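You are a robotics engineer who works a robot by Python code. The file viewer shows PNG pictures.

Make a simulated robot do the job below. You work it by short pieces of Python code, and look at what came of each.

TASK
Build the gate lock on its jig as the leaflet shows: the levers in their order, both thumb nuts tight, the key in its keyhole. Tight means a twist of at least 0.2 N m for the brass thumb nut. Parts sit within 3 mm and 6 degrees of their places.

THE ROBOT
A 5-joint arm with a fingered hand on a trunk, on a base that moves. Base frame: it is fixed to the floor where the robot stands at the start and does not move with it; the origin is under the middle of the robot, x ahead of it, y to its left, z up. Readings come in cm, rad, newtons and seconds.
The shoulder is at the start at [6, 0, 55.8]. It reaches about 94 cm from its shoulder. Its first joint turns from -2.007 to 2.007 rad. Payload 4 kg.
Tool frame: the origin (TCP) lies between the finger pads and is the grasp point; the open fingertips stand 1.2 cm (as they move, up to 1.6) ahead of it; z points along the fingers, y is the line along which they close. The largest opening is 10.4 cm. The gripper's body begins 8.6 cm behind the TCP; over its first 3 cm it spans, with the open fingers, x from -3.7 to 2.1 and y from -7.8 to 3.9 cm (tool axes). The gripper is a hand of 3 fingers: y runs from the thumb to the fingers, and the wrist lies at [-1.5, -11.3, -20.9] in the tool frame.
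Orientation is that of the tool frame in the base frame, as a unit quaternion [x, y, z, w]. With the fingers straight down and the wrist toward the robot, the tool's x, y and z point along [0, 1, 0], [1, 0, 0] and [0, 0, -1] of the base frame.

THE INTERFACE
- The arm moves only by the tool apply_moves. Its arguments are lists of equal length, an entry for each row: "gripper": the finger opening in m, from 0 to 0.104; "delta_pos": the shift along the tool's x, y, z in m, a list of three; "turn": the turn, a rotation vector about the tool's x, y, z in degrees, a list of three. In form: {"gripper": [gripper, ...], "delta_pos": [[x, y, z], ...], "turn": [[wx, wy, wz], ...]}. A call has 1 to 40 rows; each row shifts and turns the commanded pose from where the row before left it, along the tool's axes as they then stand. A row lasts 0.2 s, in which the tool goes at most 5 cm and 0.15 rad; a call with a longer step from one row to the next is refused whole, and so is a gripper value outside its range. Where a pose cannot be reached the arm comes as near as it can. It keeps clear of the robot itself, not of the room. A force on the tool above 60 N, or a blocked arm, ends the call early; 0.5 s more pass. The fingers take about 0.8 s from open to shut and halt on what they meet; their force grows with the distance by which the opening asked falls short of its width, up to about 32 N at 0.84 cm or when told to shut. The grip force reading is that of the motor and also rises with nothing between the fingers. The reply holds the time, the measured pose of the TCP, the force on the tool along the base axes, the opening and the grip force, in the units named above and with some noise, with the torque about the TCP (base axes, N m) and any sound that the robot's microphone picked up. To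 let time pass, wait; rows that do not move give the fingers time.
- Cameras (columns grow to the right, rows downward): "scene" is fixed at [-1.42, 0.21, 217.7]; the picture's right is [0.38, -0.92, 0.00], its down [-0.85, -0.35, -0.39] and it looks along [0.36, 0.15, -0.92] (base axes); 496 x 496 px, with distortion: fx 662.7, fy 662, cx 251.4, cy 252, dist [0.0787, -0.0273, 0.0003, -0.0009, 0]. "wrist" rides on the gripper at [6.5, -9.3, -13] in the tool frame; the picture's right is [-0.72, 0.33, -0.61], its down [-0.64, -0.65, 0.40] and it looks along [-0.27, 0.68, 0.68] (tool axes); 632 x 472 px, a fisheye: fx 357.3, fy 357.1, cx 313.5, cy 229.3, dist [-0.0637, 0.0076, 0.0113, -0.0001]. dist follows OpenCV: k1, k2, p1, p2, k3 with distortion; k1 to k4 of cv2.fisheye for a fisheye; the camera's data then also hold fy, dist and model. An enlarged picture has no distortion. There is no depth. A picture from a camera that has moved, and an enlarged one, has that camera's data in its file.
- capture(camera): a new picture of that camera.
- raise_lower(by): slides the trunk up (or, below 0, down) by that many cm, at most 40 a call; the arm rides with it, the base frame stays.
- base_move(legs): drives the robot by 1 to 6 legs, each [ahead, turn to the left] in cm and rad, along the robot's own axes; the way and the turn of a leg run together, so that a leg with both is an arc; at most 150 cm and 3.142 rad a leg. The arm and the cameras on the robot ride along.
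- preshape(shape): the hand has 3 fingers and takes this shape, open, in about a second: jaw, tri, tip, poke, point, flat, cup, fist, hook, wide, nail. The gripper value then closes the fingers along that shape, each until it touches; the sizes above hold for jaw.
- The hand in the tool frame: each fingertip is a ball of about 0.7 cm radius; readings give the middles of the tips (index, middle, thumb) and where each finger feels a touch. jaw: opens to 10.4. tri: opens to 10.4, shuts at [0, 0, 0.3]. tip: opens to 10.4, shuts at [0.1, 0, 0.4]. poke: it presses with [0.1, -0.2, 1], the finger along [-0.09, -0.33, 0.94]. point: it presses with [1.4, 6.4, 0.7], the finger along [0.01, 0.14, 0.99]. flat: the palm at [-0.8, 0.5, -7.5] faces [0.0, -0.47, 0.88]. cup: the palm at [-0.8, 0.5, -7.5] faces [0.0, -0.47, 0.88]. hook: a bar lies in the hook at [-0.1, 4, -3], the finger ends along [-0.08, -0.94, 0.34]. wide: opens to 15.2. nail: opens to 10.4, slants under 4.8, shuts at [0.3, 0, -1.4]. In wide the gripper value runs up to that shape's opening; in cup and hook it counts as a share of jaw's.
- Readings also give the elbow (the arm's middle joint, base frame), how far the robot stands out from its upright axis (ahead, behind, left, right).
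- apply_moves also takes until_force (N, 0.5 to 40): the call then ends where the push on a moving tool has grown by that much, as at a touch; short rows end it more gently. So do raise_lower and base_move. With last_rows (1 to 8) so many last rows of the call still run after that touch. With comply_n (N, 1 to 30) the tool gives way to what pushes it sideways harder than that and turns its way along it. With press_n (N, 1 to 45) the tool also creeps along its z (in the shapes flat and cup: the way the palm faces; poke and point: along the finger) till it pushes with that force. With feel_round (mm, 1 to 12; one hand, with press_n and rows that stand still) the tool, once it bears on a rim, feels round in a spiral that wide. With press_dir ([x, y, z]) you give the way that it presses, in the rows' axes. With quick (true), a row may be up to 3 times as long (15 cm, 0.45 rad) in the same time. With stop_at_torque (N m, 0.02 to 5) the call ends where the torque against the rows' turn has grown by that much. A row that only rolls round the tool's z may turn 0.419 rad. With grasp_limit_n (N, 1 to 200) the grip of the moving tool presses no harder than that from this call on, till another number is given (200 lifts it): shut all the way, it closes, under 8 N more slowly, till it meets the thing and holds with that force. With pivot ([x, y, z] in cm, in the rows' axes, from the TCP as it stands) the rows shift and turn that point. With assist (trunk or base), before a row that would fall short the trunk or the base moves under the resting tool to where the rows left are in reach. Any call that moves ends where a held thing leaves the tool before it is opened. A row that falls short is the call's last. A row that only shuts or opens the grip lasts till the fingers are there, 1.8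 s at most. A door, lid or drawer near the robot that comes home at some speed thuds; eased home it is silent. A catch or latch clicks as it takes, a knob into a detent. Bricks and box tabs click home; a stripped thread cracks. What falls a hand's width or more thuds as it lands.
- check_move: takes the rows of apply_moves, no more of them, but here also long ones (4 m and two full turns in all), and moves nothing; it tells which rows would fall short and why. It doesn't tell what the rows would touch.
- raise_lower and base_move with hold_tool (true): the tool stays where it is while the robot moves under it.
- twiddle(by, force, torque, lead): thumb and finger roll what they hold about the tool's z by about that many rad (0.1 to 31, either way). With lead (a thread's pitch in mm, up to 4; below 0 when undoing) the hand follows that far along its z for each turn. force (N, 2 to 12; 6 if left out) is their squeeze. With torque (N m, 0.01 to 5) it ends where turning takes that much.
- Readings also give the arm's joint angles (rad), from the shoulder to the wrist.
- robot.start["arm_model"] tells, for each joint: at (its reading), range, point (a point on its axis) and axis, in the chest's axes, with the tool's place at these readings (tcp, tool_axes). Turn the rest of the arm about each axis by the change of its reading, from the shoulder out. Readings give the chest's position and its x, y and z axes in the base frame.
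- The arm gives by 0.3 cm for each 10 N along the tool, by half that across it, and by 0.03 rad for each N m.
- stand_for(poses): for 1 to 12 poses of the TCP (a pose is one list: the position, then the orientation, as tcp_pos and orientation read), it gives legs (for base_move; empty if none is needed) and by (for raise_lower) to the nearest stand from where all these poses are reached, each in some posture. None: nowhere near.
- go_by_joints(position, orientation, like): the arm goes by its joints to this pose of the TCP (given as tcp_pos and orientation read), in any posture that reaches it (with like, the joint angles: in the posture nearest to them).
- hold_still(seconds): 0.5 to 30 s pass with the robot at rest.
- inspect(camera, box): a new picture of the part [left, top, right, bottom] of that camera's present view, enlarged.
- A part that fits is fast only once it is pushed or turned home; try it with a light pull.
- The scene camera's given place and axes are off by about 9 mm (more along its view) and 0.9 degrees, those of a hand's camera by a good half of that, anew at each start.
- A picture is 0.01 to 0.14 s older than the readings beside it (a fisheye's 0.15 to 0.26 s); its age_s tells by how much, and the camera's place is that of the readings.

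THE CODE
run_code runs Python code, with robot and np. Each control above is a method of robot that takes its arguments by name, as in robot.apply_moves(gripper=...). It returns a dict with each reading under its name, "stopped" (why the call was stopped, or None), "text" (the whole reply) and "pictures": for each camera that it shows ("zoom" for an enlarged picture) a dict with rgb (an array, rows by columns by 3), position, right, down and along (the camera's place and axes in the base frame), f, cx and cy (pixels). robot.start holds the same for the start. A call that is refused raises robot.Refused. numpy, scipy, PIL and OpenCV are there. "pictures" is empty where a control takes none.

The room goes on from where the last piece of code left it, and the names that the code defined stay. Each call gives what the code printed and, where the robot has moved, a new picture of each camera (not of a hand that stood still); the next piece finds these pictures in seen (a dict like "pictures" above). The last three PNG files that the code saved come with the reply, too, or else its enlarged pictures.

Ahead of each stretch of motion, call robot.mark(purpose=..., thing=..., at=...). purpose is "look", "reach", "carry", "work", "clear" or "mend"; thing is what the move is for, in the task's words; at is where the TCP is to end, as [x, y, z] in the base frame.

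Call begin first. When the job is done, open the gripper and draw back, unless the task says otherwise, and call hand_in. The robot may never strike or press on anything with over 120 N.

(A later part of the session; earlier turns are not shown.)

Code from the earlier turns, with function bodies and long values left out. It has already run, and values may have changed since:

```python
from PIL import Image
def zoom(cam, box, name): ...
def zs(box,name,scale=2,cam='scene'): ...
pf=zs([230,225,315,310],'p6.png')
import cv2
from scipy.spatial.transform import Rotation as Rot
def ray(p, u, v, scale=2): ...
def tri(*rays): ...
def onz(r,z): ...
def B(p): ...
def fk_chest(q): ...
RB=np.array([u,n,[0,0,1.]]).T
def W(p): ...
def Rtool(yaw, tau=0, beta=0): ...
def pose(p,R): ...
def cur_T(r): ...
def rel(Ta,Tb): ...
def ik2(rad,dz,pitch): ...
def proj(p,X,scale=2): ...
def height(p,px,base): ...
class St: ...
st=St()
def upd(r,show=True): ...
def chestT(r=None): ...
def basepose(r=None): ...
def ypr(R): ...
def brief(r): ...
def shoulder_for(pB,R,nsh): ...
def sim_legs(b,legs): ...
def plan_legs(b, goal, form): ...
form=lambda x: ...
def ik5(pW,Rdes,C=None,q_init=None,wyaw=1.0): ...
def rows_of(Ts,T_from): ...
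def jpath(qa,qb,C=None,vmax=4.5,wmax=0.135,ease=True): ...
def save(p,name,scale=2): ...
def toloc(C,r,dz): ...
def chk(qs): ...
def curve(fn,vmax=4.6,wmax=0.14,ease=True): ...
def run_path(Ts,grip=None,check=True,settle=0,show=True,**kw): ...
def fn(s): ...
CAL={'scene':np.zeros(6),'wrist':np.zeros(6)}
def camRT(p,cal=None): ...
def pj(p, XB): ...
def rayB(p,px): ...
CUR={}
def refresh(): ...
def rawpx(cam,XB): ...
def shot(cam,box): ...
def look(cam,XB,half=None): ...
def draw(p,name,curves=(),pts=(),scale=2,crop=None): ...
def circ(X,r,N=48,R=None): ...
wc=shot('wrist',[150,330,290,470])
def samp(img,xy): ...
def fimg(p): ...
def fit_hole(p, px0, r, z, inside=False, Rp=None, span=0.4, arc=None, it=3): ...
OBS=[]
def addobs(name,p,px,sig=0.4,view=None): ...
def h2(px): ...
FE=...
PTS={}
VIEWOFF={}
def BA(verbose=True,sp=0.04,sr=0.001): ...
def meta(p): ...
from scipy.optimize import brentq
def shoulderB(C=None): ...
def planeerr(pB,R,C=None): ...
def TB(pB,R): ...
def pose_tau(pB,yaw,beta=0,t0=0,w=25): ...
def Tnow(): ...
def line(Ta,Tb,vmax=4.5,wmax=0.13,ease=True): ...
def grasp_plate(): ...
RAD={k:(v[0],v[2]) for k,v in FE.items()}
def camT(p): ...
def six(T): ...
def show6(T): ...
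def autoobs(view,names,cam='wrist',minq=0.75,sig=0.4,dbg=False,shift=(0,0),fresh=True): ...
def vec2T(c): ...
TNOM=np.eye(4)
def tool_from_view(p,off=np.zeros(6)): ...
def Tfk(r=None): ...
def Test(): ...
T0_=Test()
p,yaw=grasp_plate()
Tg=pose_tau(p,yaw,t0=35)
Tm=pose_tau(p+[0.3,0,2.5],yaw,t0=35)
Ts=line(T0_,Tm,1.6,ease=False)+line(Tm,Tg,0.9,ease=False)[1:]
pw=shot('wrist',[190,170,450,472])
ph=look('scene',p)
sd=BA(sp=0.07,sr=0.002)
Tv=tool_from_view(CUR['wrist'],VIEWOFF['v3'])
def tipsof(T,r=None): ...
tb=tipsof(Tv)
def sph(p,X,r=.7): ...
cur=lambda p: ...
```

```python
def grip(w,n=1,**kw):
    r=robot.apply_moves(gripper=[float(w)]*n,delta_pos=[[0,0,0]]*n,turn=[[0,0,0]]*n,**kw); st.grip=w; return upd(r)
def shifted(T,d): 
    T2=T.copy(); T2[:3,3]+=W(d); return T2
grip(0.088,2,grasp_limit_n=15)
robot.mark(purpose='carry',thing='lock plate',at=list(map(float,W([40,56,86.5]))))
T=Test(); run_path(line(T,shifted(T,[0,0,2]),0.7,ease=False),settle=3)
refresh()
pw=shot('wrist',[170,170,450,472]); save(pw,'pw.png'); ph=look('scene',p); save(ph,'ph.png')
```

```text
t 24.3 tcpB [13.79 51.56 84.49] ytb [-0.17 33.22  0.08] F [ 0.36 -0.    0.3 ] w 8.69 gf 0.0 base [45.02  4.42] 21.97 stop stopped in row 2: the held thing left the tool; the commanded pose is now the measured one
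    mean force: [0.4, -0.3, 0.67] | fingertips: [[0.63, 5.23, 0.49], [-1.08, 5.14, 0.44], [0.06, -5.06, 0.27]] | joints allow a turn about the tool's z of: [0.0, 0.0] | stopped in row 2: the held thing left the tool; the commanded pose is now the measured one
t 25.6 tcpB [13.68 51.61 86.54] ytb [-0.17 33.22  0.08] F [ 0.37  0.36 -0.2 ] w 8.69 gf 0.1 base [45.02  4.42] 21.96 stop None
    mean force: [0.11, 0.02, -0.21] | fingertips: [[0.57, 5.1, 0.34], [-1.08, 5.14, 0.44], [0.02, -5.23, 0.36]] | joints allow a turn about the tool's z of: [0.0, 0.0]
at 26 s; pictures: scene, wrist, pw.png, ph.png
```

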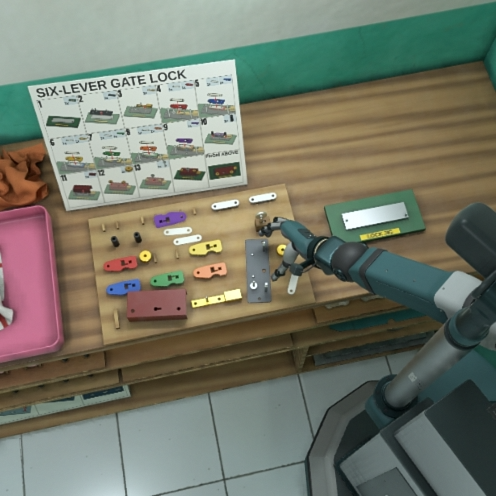

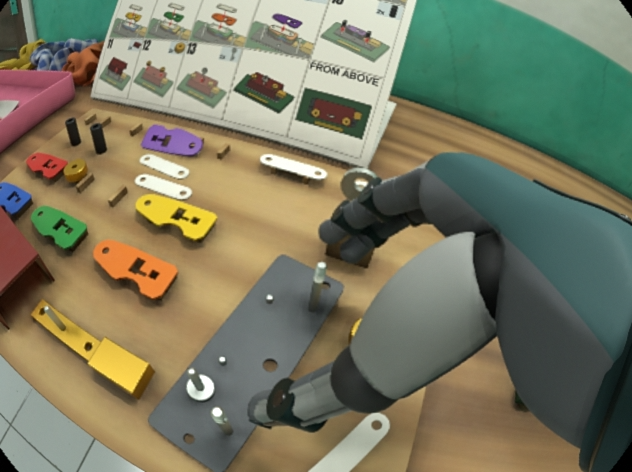

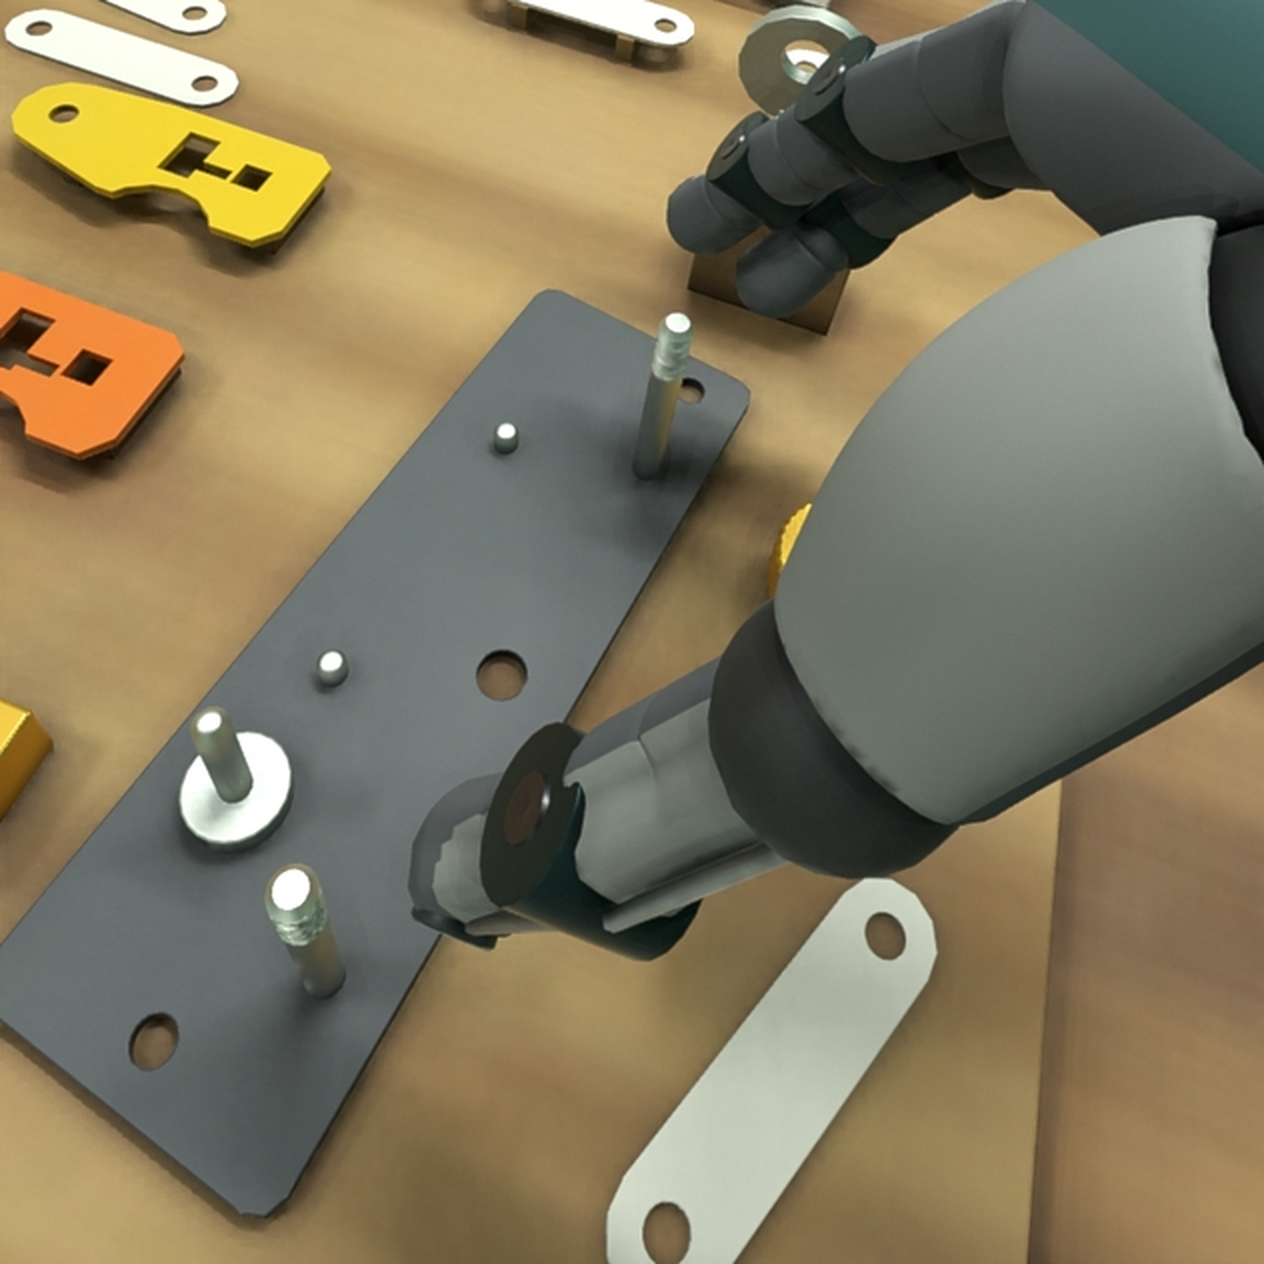

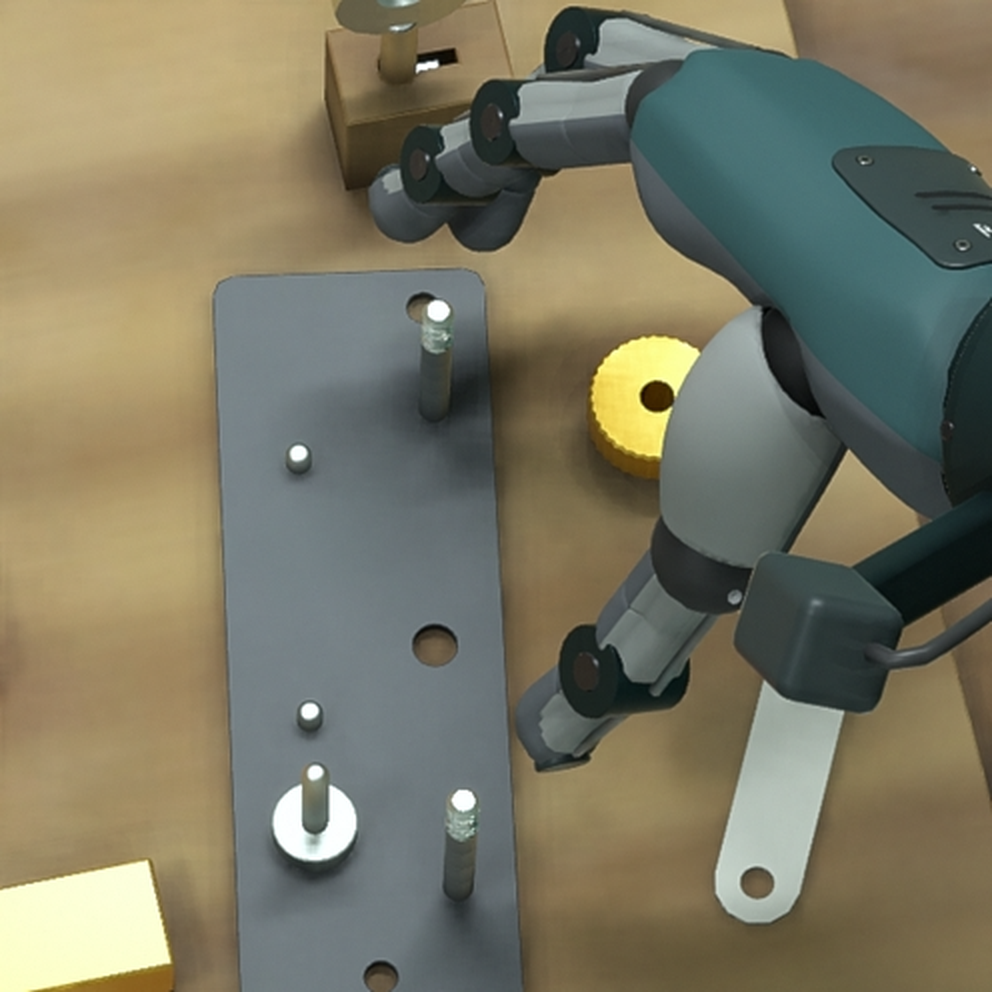

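```python
Tv=Test(); 
def intool(XB,T): return T[:3,:3].T@(W(XB)-T[:3,3])
for nm,a_,b_ in (('thumb DIP',(586,670),(526,808)),('index DIP',(420,164),(735,147)),('index PIP',(491,122),(826,80))):
    X,res=tri(rayB(ph,h2(a_)),rayB(pw,h2(b_))); print(nm,intool(X,Tv),res[0])
print(st.r['fingertips'])
# plate model from the first pose
for k,a_,b_ in (('p1',(336,523),(750,453)),('p2',(287,273),(892,157))):
    f1=fit_hole(pf,h2(a_),.15,81.6,True); f2=fit_hole(wc,h2(b_),.15,81.6,True); print(f1,f2)
    addobs(k,pf,f1[0],.5); addobs(k,wc,f2[0],.5,'v1'); PTS[k]=tri(rayB(pf,f1[0]),rayB(wc,f2[0]))[0]; RAD[k]=(.15,1)
ex=PTS['sR']-PTS['sL']; ex[2]=0; ex/=np.linalg.norm(ex); ey=np.array([-ex[1],ex[0],0]); o_=(PTS['sL']+PTS['sR'])/2; o_[2]=PTS['h1'][2]
PLATE={k:np.array([(PTS[k]-o_)@ex,(PTS[k]-o_)@ey,PTS[k][2]-o_[2]]) for k in ('sL','sR','h1','h2','kh','pv','p1','p2')}
for k,v in PLATE.items(): print(k,v)
NEW={}
for k,a_,b_ in (('sL',(463,800),(291,887)),('sR',(438,311),(677,323)),('kh',(434,645),(501,674)),('pv',(316,771),(209,722)),('h1',(380,976),(153,1041))):
    f1=fit_hole(ph,h2(a_),RAD[k][0],PTS[k][2],RAD[k][1]); f2=fit_hole(pw,h2(b_),RAD[k][0],PTS[k][2],RAD[k][1])
    NEW[k]=onz(rayB(ph,f1[0]),PTS[k][2]); print(k,NEW[k],tri(rayB(ph,f1[0]),rayB(pw,f2[0])))
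```

```text
thumb DIP [ 0.97 -5.27 -2.01] 0.00963517112803964
index DIP [ 1.3   5.21 -1.06] 0.0028410722593011995
index PIP [ 1.53  4.78 -3.52] 0.030899311372599256
[[0.57, 5.1, 0.34], [-1.08, 5.14, 0.44], [0.02, -5.23, 0.36]]
(array([167.34, 261.03]), np.float64(0.15741304459300542), 0.004617795159446977, 1.0) (array([374.52, 225.19]), np.float64(0.1598316991470811), 0.0031300875084395163, 1.0)
(array([142.71, 136.6 ]), np.float64(0.15882973668298977), 0.004401657829195979, 1.0) (array([445.55,  77.67]), np.float64(0.15960763771064498), 0.004342252554094567, 1.0)
sL [-4.79  0.    4.61]
sR [4.79 0.   4.61]
h1 [-6.5   1.49  0.  ]
h2 [6.89 0.1  0.  ]
kh [-0.01  0.2   0.  ]
pv [-3.58  2.59  3.06]
p1 [-1.45  2.63  0.68]
p2 [3.7  2.62 0.72]
sL [11.61 45.4  85.79] (array([11.61, 45.43, 85.71]), [0.004910868052842127, 0.004910868052835227])
sR [13.15 54.86 85.79] (array([13.16, 54.92, 85.65]), [0.011191485406805951, 0.011191485406780336])
kh [12.18 50.15 81.19] (array([12.19, 50.19, 81.07]), [0.002095545661607595, 0.002095545661598544])
pv [ 9.23 47.01 84.24] (array([ 9.24, 47.05, 84.13]), [0.0019464635285586648, 0.0019464635285605782])
h1 [ 9.85 43.95 81.19] (array([ 9.86, 44.  , 81.04]), [0.004383243068425635, 0.0043832430684505])
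at 26 s; pictures: none, as the robot has not moved
```

```python
d=NEW['sR']-NEW['sL']; yaw=np.degrees(np.arctan2(-d[0],d[1])); mid=(NEW['sR']+NEW['sL'])/2; mid[2]=81.15+3.3
R=pose_tau(mid,yaw,t0=55,w=20)[:3,:3]; p=mid-B(R@np.array([0,0,-0.8])); Tg=pose_tau(p,yaw,t0=55,w=20); print(show6(Tg))
Tp=pose_tau(p+[2.6,-0.42,1.7],yaw,t0=55,w=20); print(show6(Tp))
T=Test(); print(show6(T))
robot.mark(purpose='mend',thing='lock plate',at=list(map(float,Tg[:3,3])))
Tm=pose_tau(B(T[:3,3])+[0.9,-0.9,0.9],-4.5,t0=45,w=20)
Ts=line(T,Tm,1.0,0.1,False)+line(Tm,Tp,1.0,0.1,False)[1:]
for X in Ts: print(np.array(tipsof(X)).ravel())
run_path(Ts,0.113,settle=1)
run_path(line(Test(),Tg,0.8,ease=False),settle=3,until_force=4); print('target',show6(Tg),'est',show6(Test()))
refresh(); tb=tipsof(Test())
pw=shot('wrist',[170,170,450,472]); ph=look('scene',p)
cur=lambda p:[sph(p,t) for t in tb]+[circ([*NEW[k][:2],84.45],.3) for k in ('sL','sR')]
draw(ph,'ph.png',cur(ph)); draw(pw,'pw.png',cur(pw));
```

```text
[11.75 50.24 83.97 -9.28 54.52  0.  ]
[14.35 49.82 85.67 -9.28 49.84  0.  ]
[13.69 51.58 86.48 -0.12 33.11  0.03]
[13.03 56.68 86.5  14.36 56.72 85.52 13.46 46.35 86.19]
[13.68 56.26 86.99 14.95 56.24 85.94 13.7  45.92 86.64]
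[14.33 55.82 87.47 15.55 55.76 86.35 13.93 45.49 87.11]
[14.4  55.53 86.95 15.54 55.45 85.76 13.69 45.22 86.55]
[14.47 55.24 86.43 15.54 55.14 85.16 13.46 44.96 86.  ]
[14.55 54.95 85.89 15.53 54.83 84.56 13.22 44.7  85.46]
t 27.0 tcpB [14.5  49.86 85.87] ytb [-9.37 49.66 -0.08] F [ 0.09  0.3  -0.7 ] w 11.28 gf 0.0 base [45.02  4.42] 21.96 stop None
    fingertips: [[0.6, 6.31, 0.11], [-1.12, 6.41, 0.24], [-0.01, -6.41, -0.12]] | joints allow a turn about the tool's z of: [0.0, 0.0]
Traceback (most recent call last):
  File "code31", line 10, in <module>
    run_path(line(Test(),Tg,0.8,ease=False),settle=3,until_force=4); print('target',show6(Tg),'est',show6(Test()))
    ~~~~~~~~^^^^^^^^^^^^^^^^^^^^^^^^^^^^^^^^^^^^^^^^^^^^^^^^^^^^^^^
  File "code18", line 14, in run_path
    if not c.startswith('every row'): raise RuntimeError(c)
                                      ^^^^^^^^^^^^^^^^^^^^^
RuntimeError: would fall short: row 3, 4, 5 (row 3: the arm would meet the robot's body; short by 0.7 cm and 0.017 rad; the last pose is in reach with the trunk moved by -15.0 cm; with assist the robot looks for a place from which the rows are in reach)
fingertips at the last pose, as now bent (base frame): [[53.4, 21.8, 84.4], [53.9, 21.0, 82.9], [42.2, 15.9, 84.0]]
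at 27 s; pictures: scene, wrist
```

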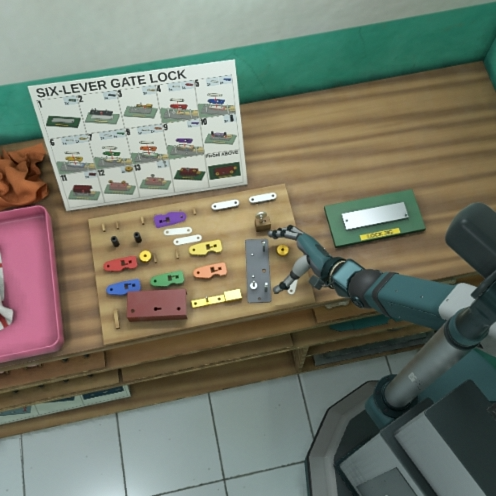

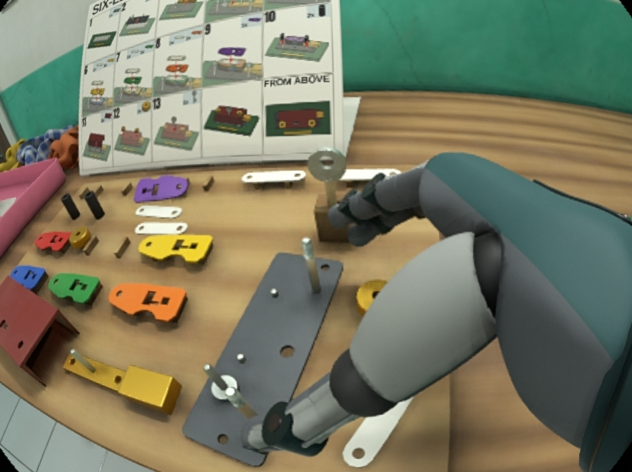

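```python
print(st.r['joint angles'])
upd(robot.base_move(legs=[[0,0.08]],hold_tool=True)); print(st.r['joint angles'])
R=pose_tau(mid,yaw,t0=55,w=20)[:3,:3]; p=mid-B(R@np.array([0,0,-0.8])); Tg=pose_tau(p,yaw,t0=55,w=20); print(show6(Tg))
run_path(line(Test(),Tg,0.8,ease=False),settle=3,until_force=4); print('target',show6(Tg),'est',show6(Test()))
refresh(); tb=tipsof(Test())
pw=shot('wrist',[170,170,450,472]); ph=look('scene',p)
cur=lambda p:[sph(p,t) for t in tb]+[circ([*NEW[k][:2],84.45],.3) for k in ('sL','sR')]
draw(ph,'ph.png',cur(ph)); draw(pw,'pw.png',cur(pw));
```

```text
[-1.815, 0.194, 0.0, 2.231, 0.0, -0.312, 1.1]
t 28.6 tcpB [14.37 49.87 85.87] ytb [-9.3  49.69  0.06] F [-0.24  0.53  0.2 ] w 11.28 gf 0.1 base [45.06  4.42] 26.59 stop None
    fingertips: [[0.6, 6.31, 0.11], [-1.12, 6.41, 0.24], [-0.01, -6.41, -0.12]]
[-1.738, 0.182, 0.0, 2.25, 0.0, -0.319, 1.101]
[11.74 50.24 83.98 -9.28 54.93  0.  ]
t 30.6 tcpB [11.77 50.16 83.92] ytb [-9.39 54.77 -0.29] F [-0.36  0.37 -0.1 ] w 11.28 gf 0.0 base [45.05  4.43] 26.57 stop None
    mean force: [-0.05, 0.39, -0.02] | fingertips: [[0.6, 6.31, 0.11], [-1.12, 6.41, 0.24], [-0.01, -6.41, -0.12]] | joints allow a turn about the tool's z of: [0.0, 0.0]
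target [11.74 50.24 83.98 -9.28 54.93  0.  ] est [11.81 50.27 83.94 -9.36 54.86 -0.29]
at 31 s; pictures: scene, wrist, ph.png, pw.png
```

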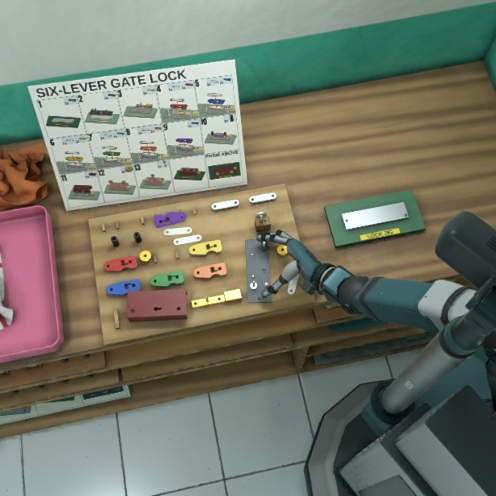

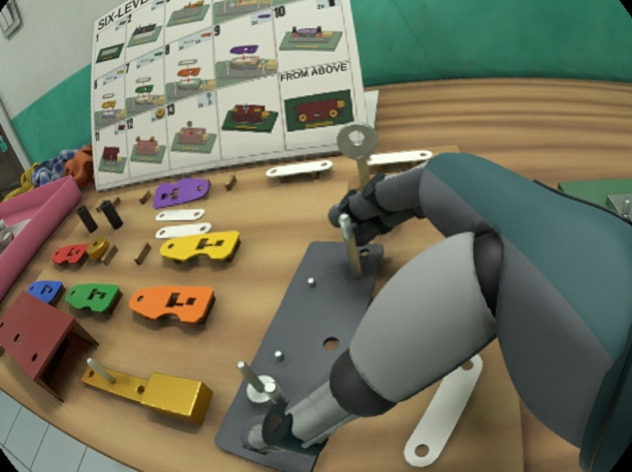

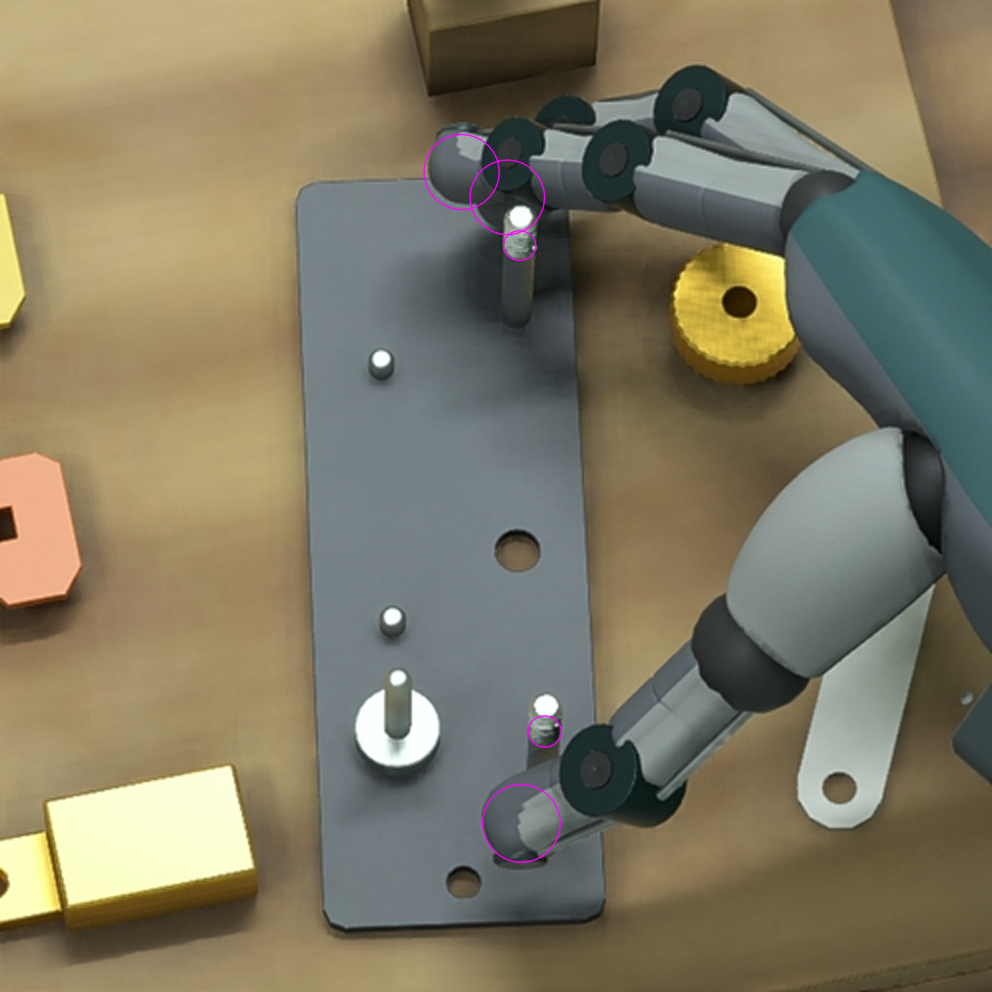

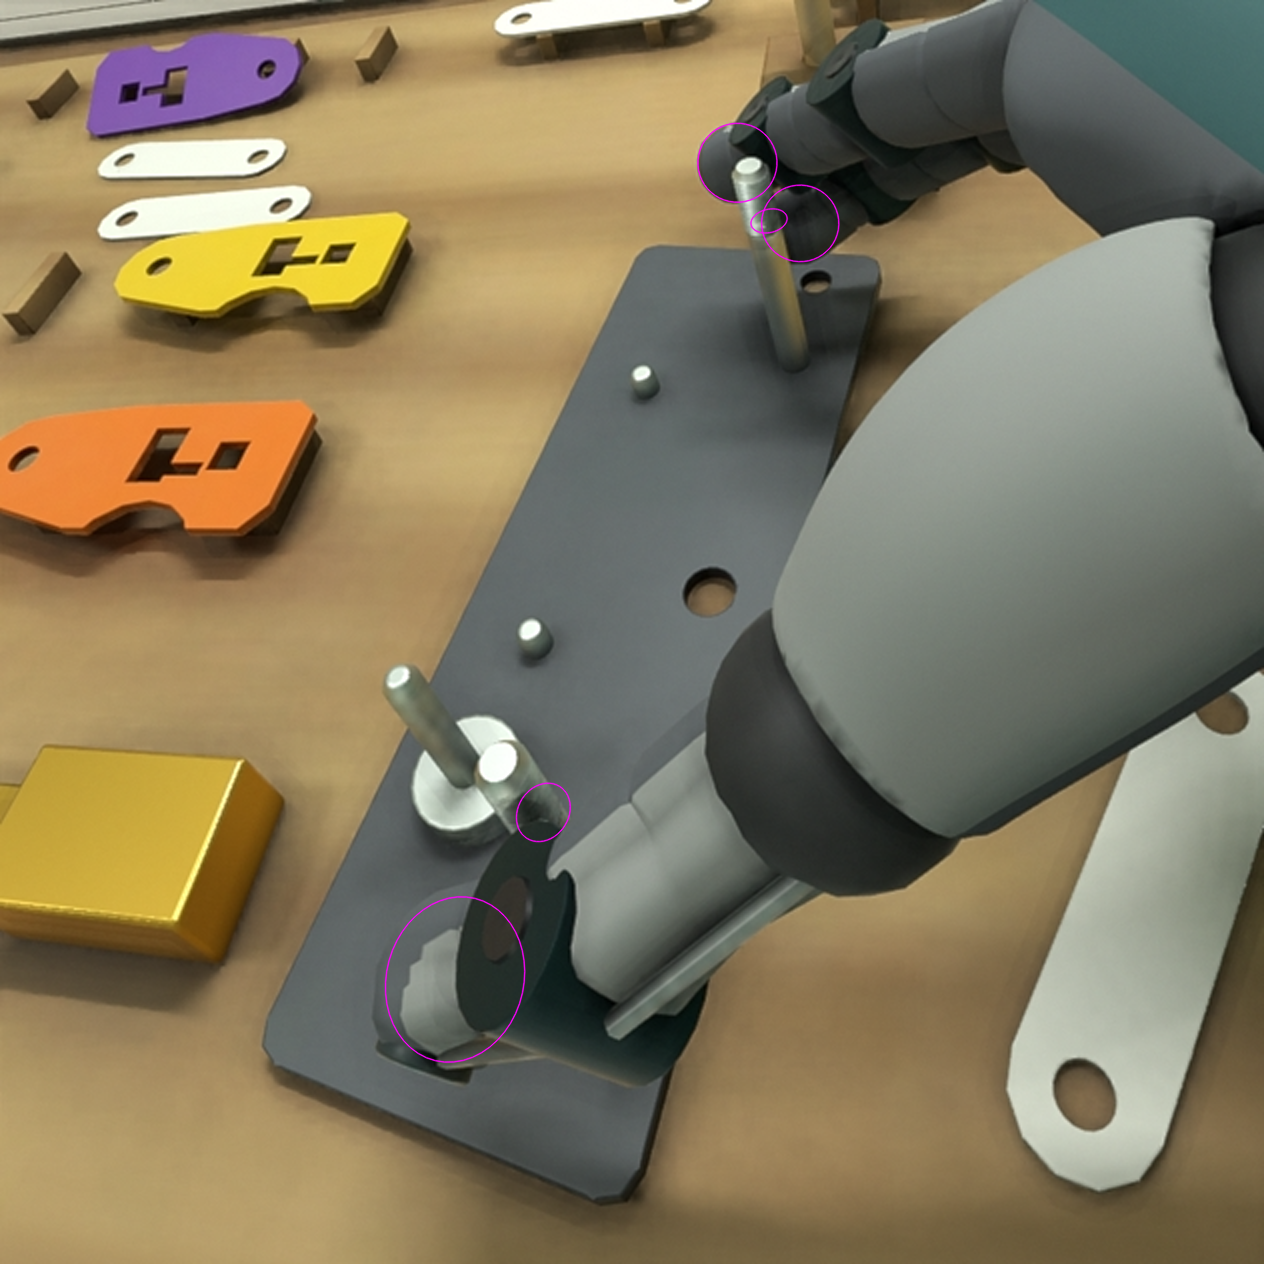

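```python
grip(0.092,1,grasp_limit_n=7)
def plate_now(guess,names=('sL','sR','pv','kh','p1','p2','h1')):
    refresh(); out={}
    ph=look('scene',guess['kh'],48)
    for k in names:
        f=fit_hole(ph,pj(ph,guess[k]),RAD[k][0],guess[k][2],RAD[k][1],span=.6,it=4)
        if f is not None and f[3]>.6: out[k]=onz(rayB(ph,f[0]),guess[k][2])
    return out,ph
def plateT(yawdeg,o): 
    R=Rot.from_euler('z',yawdeg,degrees=True).as_matrix(); return {k:R@v+o for k,v in PLATE.items()}
G=plateT(90+yaw,np.r_[mid[:2],81.18])
o1,ph=plate_now(G); print({k:(v-G[k])[:2] for k,v in o1.items()})
upd(robot.hold_still(seconds=1))
o2,ph=plate_now(G); print({k:(v-G[k])[:2] for k,v in o2.items()}); save(ph,'ph.png')
```

```text
t 31.5 tcpB [11.76 50.13 83.93] ytb [-9.39 54.77 -0.29] F [0.67 0.27 1.4 ] w 9.78 gf 7.0 base [45.05  4.43] 26.57 stop None
    mean force: [-0.14, -0.35, 0.14] | fingertips: [[0.6, 5.92, 0.21], [-1.06, 5.61, 0.43], [0.01, -5.86, 0.04]] | touch: [[0.71, 5.0, -1.33], [-1.19, 4.99, 0.22], [0.19, -5.24, -0.71]] | joints allow a turn about the tool's z of: [0.0, 0.0]
{'sL': array([-0.08,  0.01]), 'sR': array([-0.09,  0.01]), 'pv': array([-0.05,  0.01]), 'kh': array([-0.09,  0.01]), 'p1': array([-0.07, -0.02]), 'p2': array([-0.08, -0.01]), 'h1': array([-0.09,  0.01])}
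t 32.5 tcpB [11.75 50.15 83.91] ytb [-9.39 54.77 -0.29] F [-0.49  0.34  0.1 ] w 9.39 gf 0.0 base [45.05  4.43] 26.57 stop None
    mean force: [-0.36, -0.32, 0.17] | fingertips: [[0.61, 4.43, 0.67], [-1.14, 5.31, 0.44], [0.04, -5.47, 0.32]]
{}
at 33 s; pictures: scene, wrist, ph.png
```

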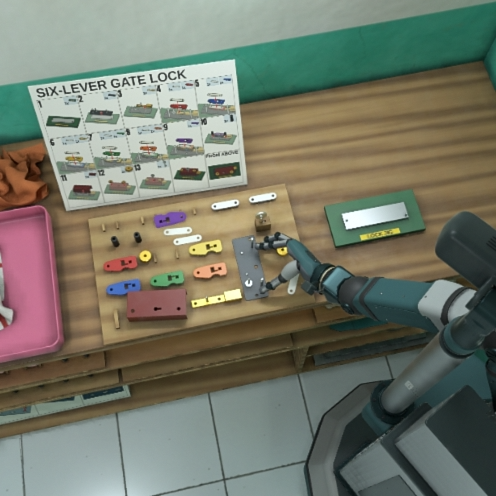

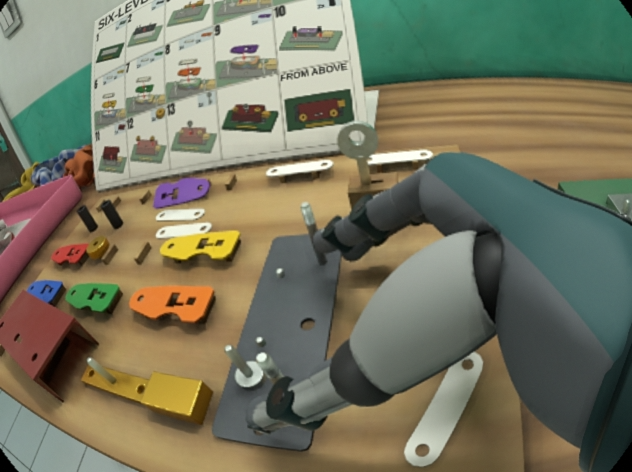

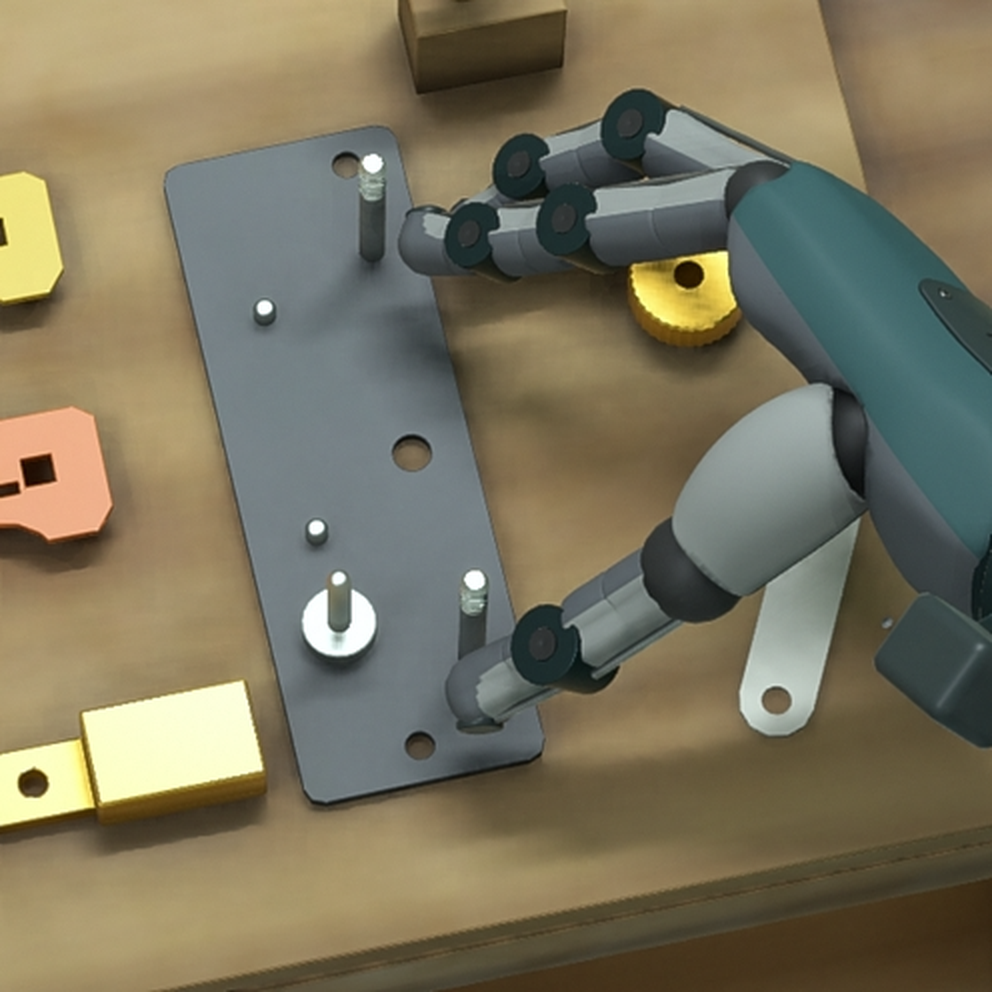

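```python
def pose_yaw(pB,tau=0,beta=0,y0=0,w=60):
    yaw=brentq(lambda y:planeerr(pB,Rtool(y,tau,beta)),y0-w,y0+w); return TB(pB,Rtool(yaw,tau,beta))
def jmove(Tb,Ta=None,vmax=4.6,wmax=0.14):
    C=chestT(); qa=np.array(st.r['joint angles']); Ta=Test() if Ta is None else Ta
    qa,_=ik5(Ta[:3,3],Ta[:3,:3],q_init=qa); qb,_=ik5(Tb[:3,3],Tb[:3,:3],q_init=qa)
    return curve(lambda s:C@fk_chest(qa+(qb-qa)*s),vmax,wmax)
def feas(Ts):
    q=np.array(st.r['joint angles']); out=[]
    for T in Ts:
        q,T2=ik5(T[:3,3],T[:3,:3],q_init=q); out.append(T2)
    return out
T=Test(); T1=pose_tau(B(T[:3,3])+[3,-0.4,3],-9.3,t0=50,w=20); T2=pose_yaw(np.array([17.2,53.8,90.5]),y0=35)
Ts=feas(line(T,T1,1.5,ease=False)+line(T1,T2,2,0.13,ease=False)[1:])
print(np.array([np.array(tipsof(X)).ravel() for X in Ts]))
run_path(Ts,0.105)
upd(robot.preshape(shape='nail')); print(st.r['text'])
```

```text
[[11.59 54.76 84.06 12.91 55.44 82.77 10.62 44.89 83.75]
 [12.59 54.62 85.03 13.95 55.3  83.77 11.62 44.75 84.75]
 [13.59 54.49 85.99 14.99 55.15 84.77 12.62 44.62 85.75]
 [14.59 54.36 86.95 16.03 55.01 85.78 13.62 44.48 86.75]
 [14.59 54.78 87.44 16.11 55.55 86.44 14.24 44.88 86.9 ]
 [14.56 55.18 87.88 16.12 56.07 87.07 14.91 45.29 87.1 ]
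 [14.51 55.55 88.27 16.07 56.56 87.64 15.63 45.73 87.37]
 [14.44 55.89 88.62 15.98 57.03 88.16 16.39 46.21 87.7 ]
 [14.37 56.21 88.92 15.85 57.47 88.63 17.16 46.72 88.1 ]
 [14.3  56.49 89.18 15.7  57.88 89.05 17.94 47.28 88.55]
 [14.25 56.74 89.42 15.53 58.24 89.43 18.72 47.89 89.05]
 [14.22 56.95 89.63 15.35 58.56 89.76 19.48 48.54 89.6 ]
 [14.22 57.14 89.83 15.18 58.84 90.06 20.22 49.24 90.18]]
t 35.4 tcpB [17.27 53.82 90.3 ] ytb [33.89 -0.    0.  ] F [ 0.17  0.25 -0.1 ] w 10.36 gf 0.0 base [45.05  4.43] 26.57 stop None
    fingertips: [[0.67, 5.48, 0.47], [-1.08, 5.97, 0.41], [0.01, -6.09, 0.13]] | joints allow a turn about the tool's z of: [0.0, 0.0]
t 36.3 tcpB [17.25 53.84 90.26] ytb [33.77  0.13 -0.09] F [-0.41  0.28 -0.4 ] w 9.35 gf 0.0 base [45.05  4.43] 26.57 stop None
    fingertips: [[0.06, 5.41, 0.43], [-0.91, -0.41, -4.46], [0.02, -5.92, 0.09]]
time: 36.3
tcp_pos: [54.16, 16.22, 90.26]
orientation: [0.189, 0.982, 0.001, -0.001]
contact_force: [0.0, 0.5, -0.4]
torque: [0.02, 0.05, 0.03]
grip_width: 9.35
grasp_force: 0.0
shape: nail
fingertips: [[0.06, 5.41, 0.43], [-0.91, -0.41, -4.46], [0.02, -5.92, 0.09]]
joint angles: [-1.698, 0.246, 0.0, 1.728, 0.0, 0.52, 0.002]
elbow: [38.71, -26.97, 121.78]
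trunk travel left (down, up): [-41.1, 57.9]
robot x, y, heading: [29.03, -34.7, -0.509]
stands out: [28.6, 28.6, 63.0, 32.6]
chest position: [29.13, -34.65, 89.79]
chest axes: [[0.8747, -0.4847, 0.0], [0.4847, 0.8747, -0.0002], [0.0001, 0.0002, 1.0]]
at 36 s; pictures: scene, wrist
```

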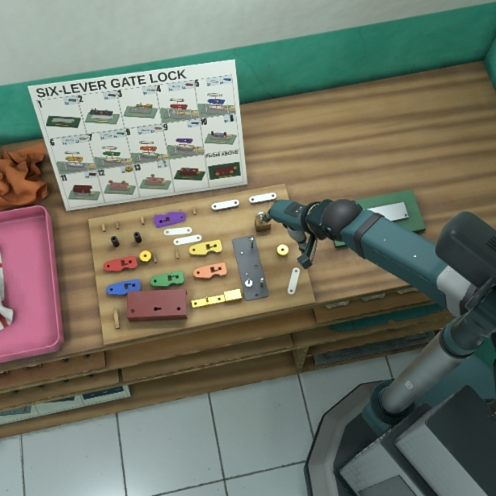

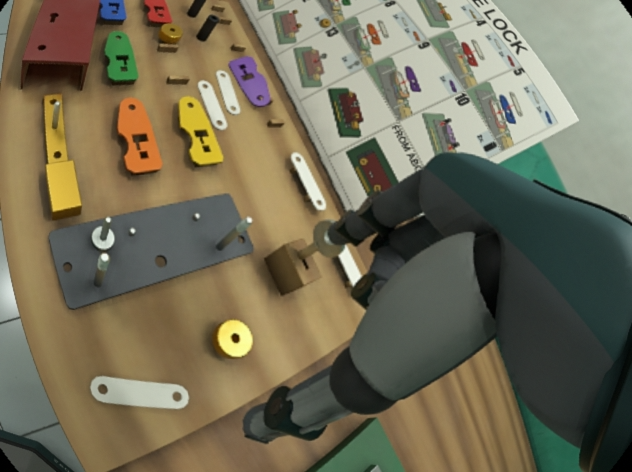

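```python
STATIC=[k for k in FE if k not in ('h1','h2','kh','sL','sR','pv')]
ims=[]
for w_ in (0.062,0.056,0.052,0.047):
    grip(w_,2,grasp_limit_n=200); refresh()
    a_=shot('wrist',[240,190,400,400]); b_=look('scene',B(Test()[:3,3])+[0,0,1],36)
    ims.append(np.hstack([cv2.resize(a_['rgb'],(496,496)),b_['rgb']]))
Image.fromarray(np.vstack(ims[:2])).save('n1.png'); Image.fromarray(np.vstack(ims[2:])).save('n2.png')
print(autoobs('v4',STATIC))
sd=BA(sp=0.07,sr=0.002)
```

```text
t 39.7 tcpB [17.24 53.84 90.26] ytb [33.77  0.13 -0.09] F [-0.06 -0.44  0.  ] w 6.19 gf 0.1 base [45.05  4.43] 26.57 stop None
    mean force: [-0.08, 0.03, 0.22] | fingertips: [[0.07, 3.73, -0.23], [-0.78, -0.46, -4.66], [-0.02, -3.99, -0.46]] | joints allow a turn about the tool's z of: [0.0, 0.0]
t 40.9 tcpB [17.25 53.84 90.26] ytb [33.77  0.11  0.02] F [-0.26 -0.55  0.  ] w 5.53 gf 0.0 base [45.05  4.43] 26.57 stop None
    mean force: [0.17, 0.07, 0.21] | fingertips: [[0.03, 3.09, -0.79], [-0.92, -0.41, -4.76], [0.04, -3.3, -0.94]] | joints allow a turn about the tool's z of: [0.0, 0.0]
t 41.8 tcpB [17.24 53.85 90.26] ytb [33.77  0.11  0.02] F [-0.52  0.84  0.6 ] w 3.85 gf 0.2 base [45.05  4.43] 26.57 stop None
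    mean force: [-0.04, 0.25, -0.11] | fingertips: [[0.05, 2.37, -0.93], [-0.86, -0.27, -5.08], [-0.02, -2.54, -1.18]] | joints allow a turn about the tool's z of: [0.0, 0.0]
t 43.5 tcpB [17.24 53.84 90.26] ytb [33.77  0.11  0.02] F [ 0.23  0.33 -0.6 ] w 4.83 gf 0.0 base [45.05  4.43] 26.57 stop None
    mean force: [-0.25, -0.09, 0.01] | fingertips: [[0.11, 3.09, -1.45], [-0.87, -0.4, -4.76], [0.11, -3.18, -1.43]] | joints allow a turn about the tool's z of: [0.0, 0.0]
['green', 'yellow', 'orange', 'Aa', 'Ab', 'Ba', 'Bb', 'Ca', 'Cb', 'Eb', 'nutR', 'nutL', 'slv2', 'cv2', 'b2']
scene [-0.2381  0.4212  0.0282 -0.0035 -0.0023 -0.0063] +- [0.1952 0.2018 0.2857 0.0015 0.0014 0.0019]
wrist [-0.2787 -0.4721  0.7618 -0.0003  0.0008  0.0065] +- [0.0433 0.0398 0.0983 0.0013 0.0017 0.0017]
cost 48.28636526436845 n 187 rms px 0.1320696758040635
v0 [-0.02    0.0004 -0.0076 -0.0005 -0.0006  0.0011]
v1 [ 0.0173  0.0339  0.0169 -0.0006  0.0004 -0.0014]
v2 [-0.0024 -0.1138  0.0685  0.0003  0.0003 -0.0001]
v3 [-0.0292 -0.0007  0.0365  0.0001  0.0003 -0.0005]
v4 [ 0.0829  0.1044 -0.1208  0.0001  0.0008  0.0016]
worst [('Bb', 'v2', [-0.5, -0.3]), ('green', 'v2', [0.4, 0.3]), ('green', 'v4', [-0.2, -0.4]), ('Ca', 'v3', [-0.4, -0.1]), ('Bb', 'v3', [0.2, 0.3])]
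at 44 s; pictures: scene, wrist, n1.png, n2.png
```

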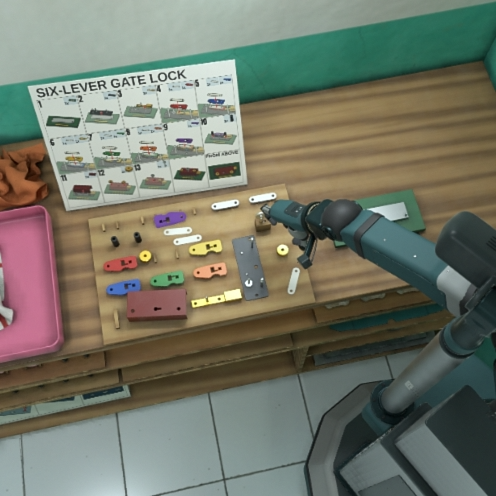

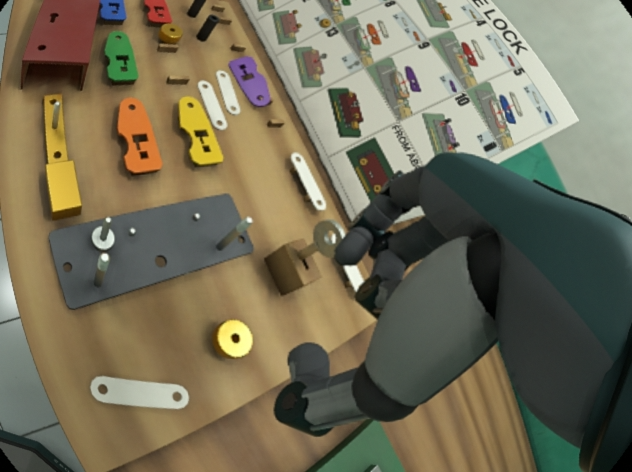

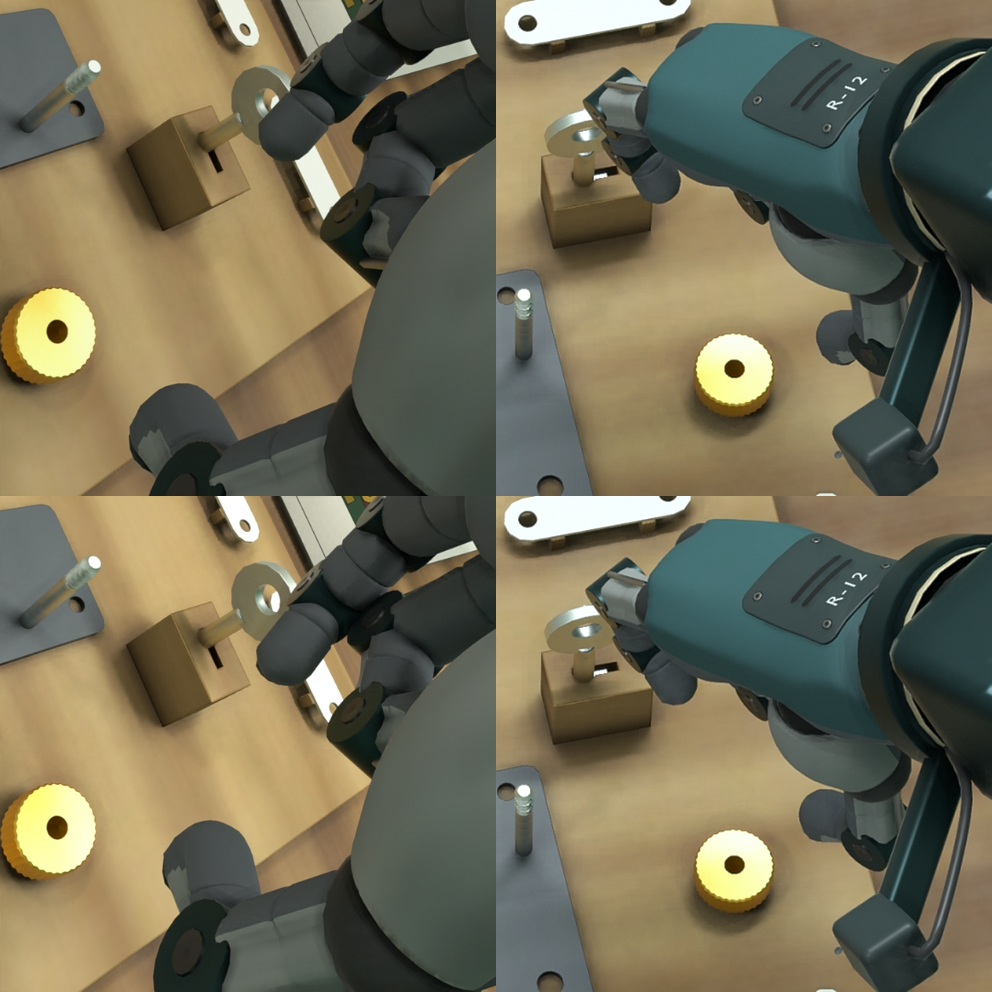

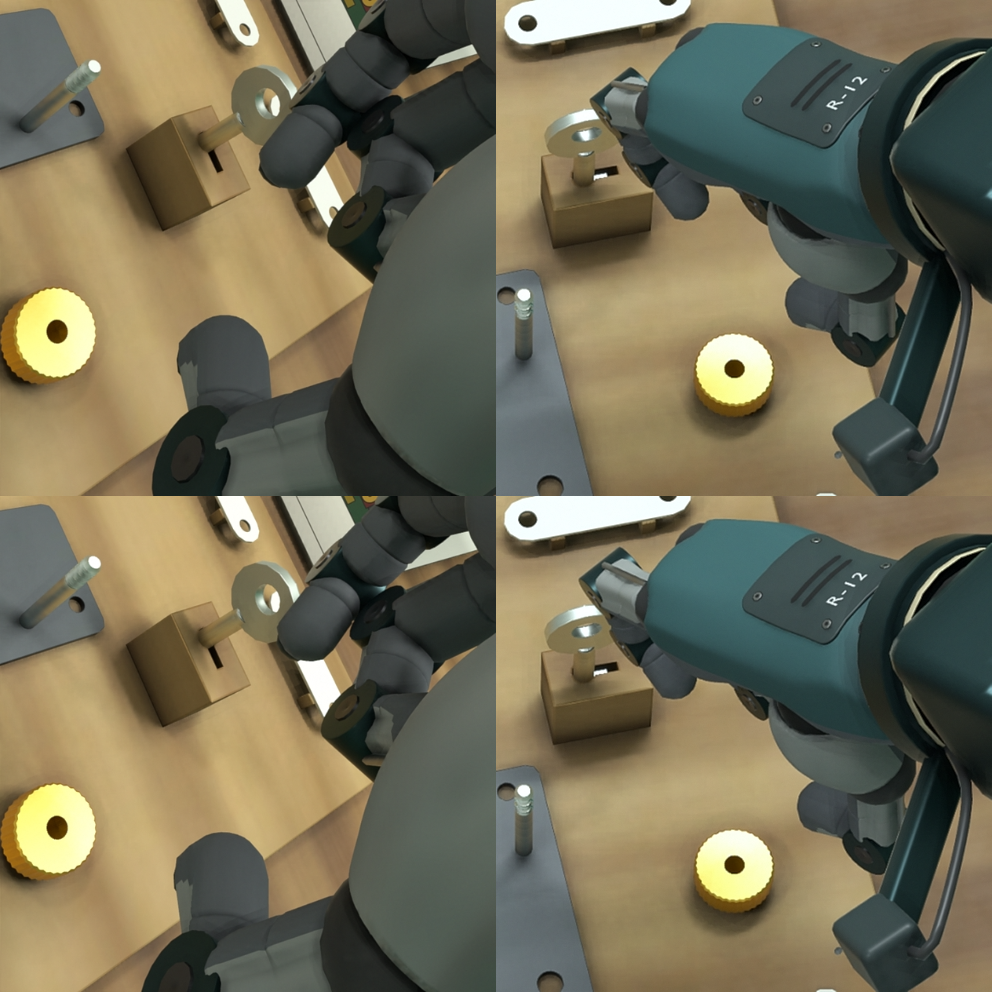

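```python
for k in ('nutR','Aa','Eb','red','b1','b2'): print(k,PTS[k])
ZB=PTS['Aa'][2]-0.1
def pose_off(ptB,off,**kw):
    # pose that puts the tool-frame point off at the bench point ptB (tool straight down)
    T=pose_yaw(np.array(ptB,float),**kw)
    for i in range(3): T=pose_yaw(np.array(ptB,float)-B(T[:3,:3]@np.array(off,float)),**kw)
    return T
NT=np.array([0.12,-0.05,-1.44])
c=PTS['nutR'].copy()
robot.mark(purpose='reach',thing='thumb nut in the way of the plate',at=list(map(float,W([c[0],c[1],80.5]))))
T1=pose_off([c[0],c[1],ZB+1.7],NT,y0=35)
run_path(feas(line(Test(),T1,2.2)),0.037,settle=2)
T=Test(); print(show6(T),show6(T1),tipsof(T))
T2=pose_off([c[0],c[1],ZB+0.55],NT,y0=35)
run_path(line(T,T2,0.12,ease=False),until_force=2.5)
T=Test(); print(show6(T),tipsof(T),'ZB',ZB)
refresh(); pw=shot('wrist',[240,200,400,400]); save(pw,'pw.png')
```

```text
nutR [17.15 53.76 82.37]
Aa [-7.3  63.79 80.99]
Eb [17.   44.41 81.  ]
red [-21.16  57.87  81.88]
b1 [-3.91 45.62 81.35]
b2 [ 1.28 45.64 81.35]
t 45.0 tcpB [17.34 53.74 81.23] ytb [33.77  0.09  0.13] F [-0.23 -0.69 -0.4 ] w 3.75 gf 0.1 base [45.05  4.43] 26.57 stop None
    mean force: [0.32, 0.29, -0.38] | fingertips: [[0.12, 2.51, -1.37], [-0.85, -0.38, -4.75], [0.1, -2.54, -1.51]] | joints allow a turn about the tool's z of: [0.0, 0.0]
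[17.34 53.73 81.22 33.66  0.07  0.13] [17.22 53.87 81.15 33.85 -0.    0.  ] [array([15.85, 55.76, 82.58]), array([18.26, 53.9 , 85.97]), array([18.66, 51.56, 82.73])]
t 47.5 tcpB [17.1  54.03 80.31] ytb [33.77  0.11  0.02] F [ 0.25 -0.17  2.3 ] w 3.73 gf 0.1 base [45.06  4.42] 26.57 stop None
    fingertips: [[0.12, 2.51, -1.37], [-0.85, -0.38, -4.75], [0.1, -2.54, -1.51]] | touch: [[0.51, 2.19, -0.72], -, -] | joints allow a turn about the tool's z of: [0.0, 0.0]
[17.06 54.   80.26 33.77  0.07 -0.05] [array([15.57, 56.01, 81.63]), array([17.99, 54.15, 85.01]), array([18.39, 51.83, 81.77])] ZB 80.89327103421479
at 47 s; pictures: scene, wrist, pw.png
```

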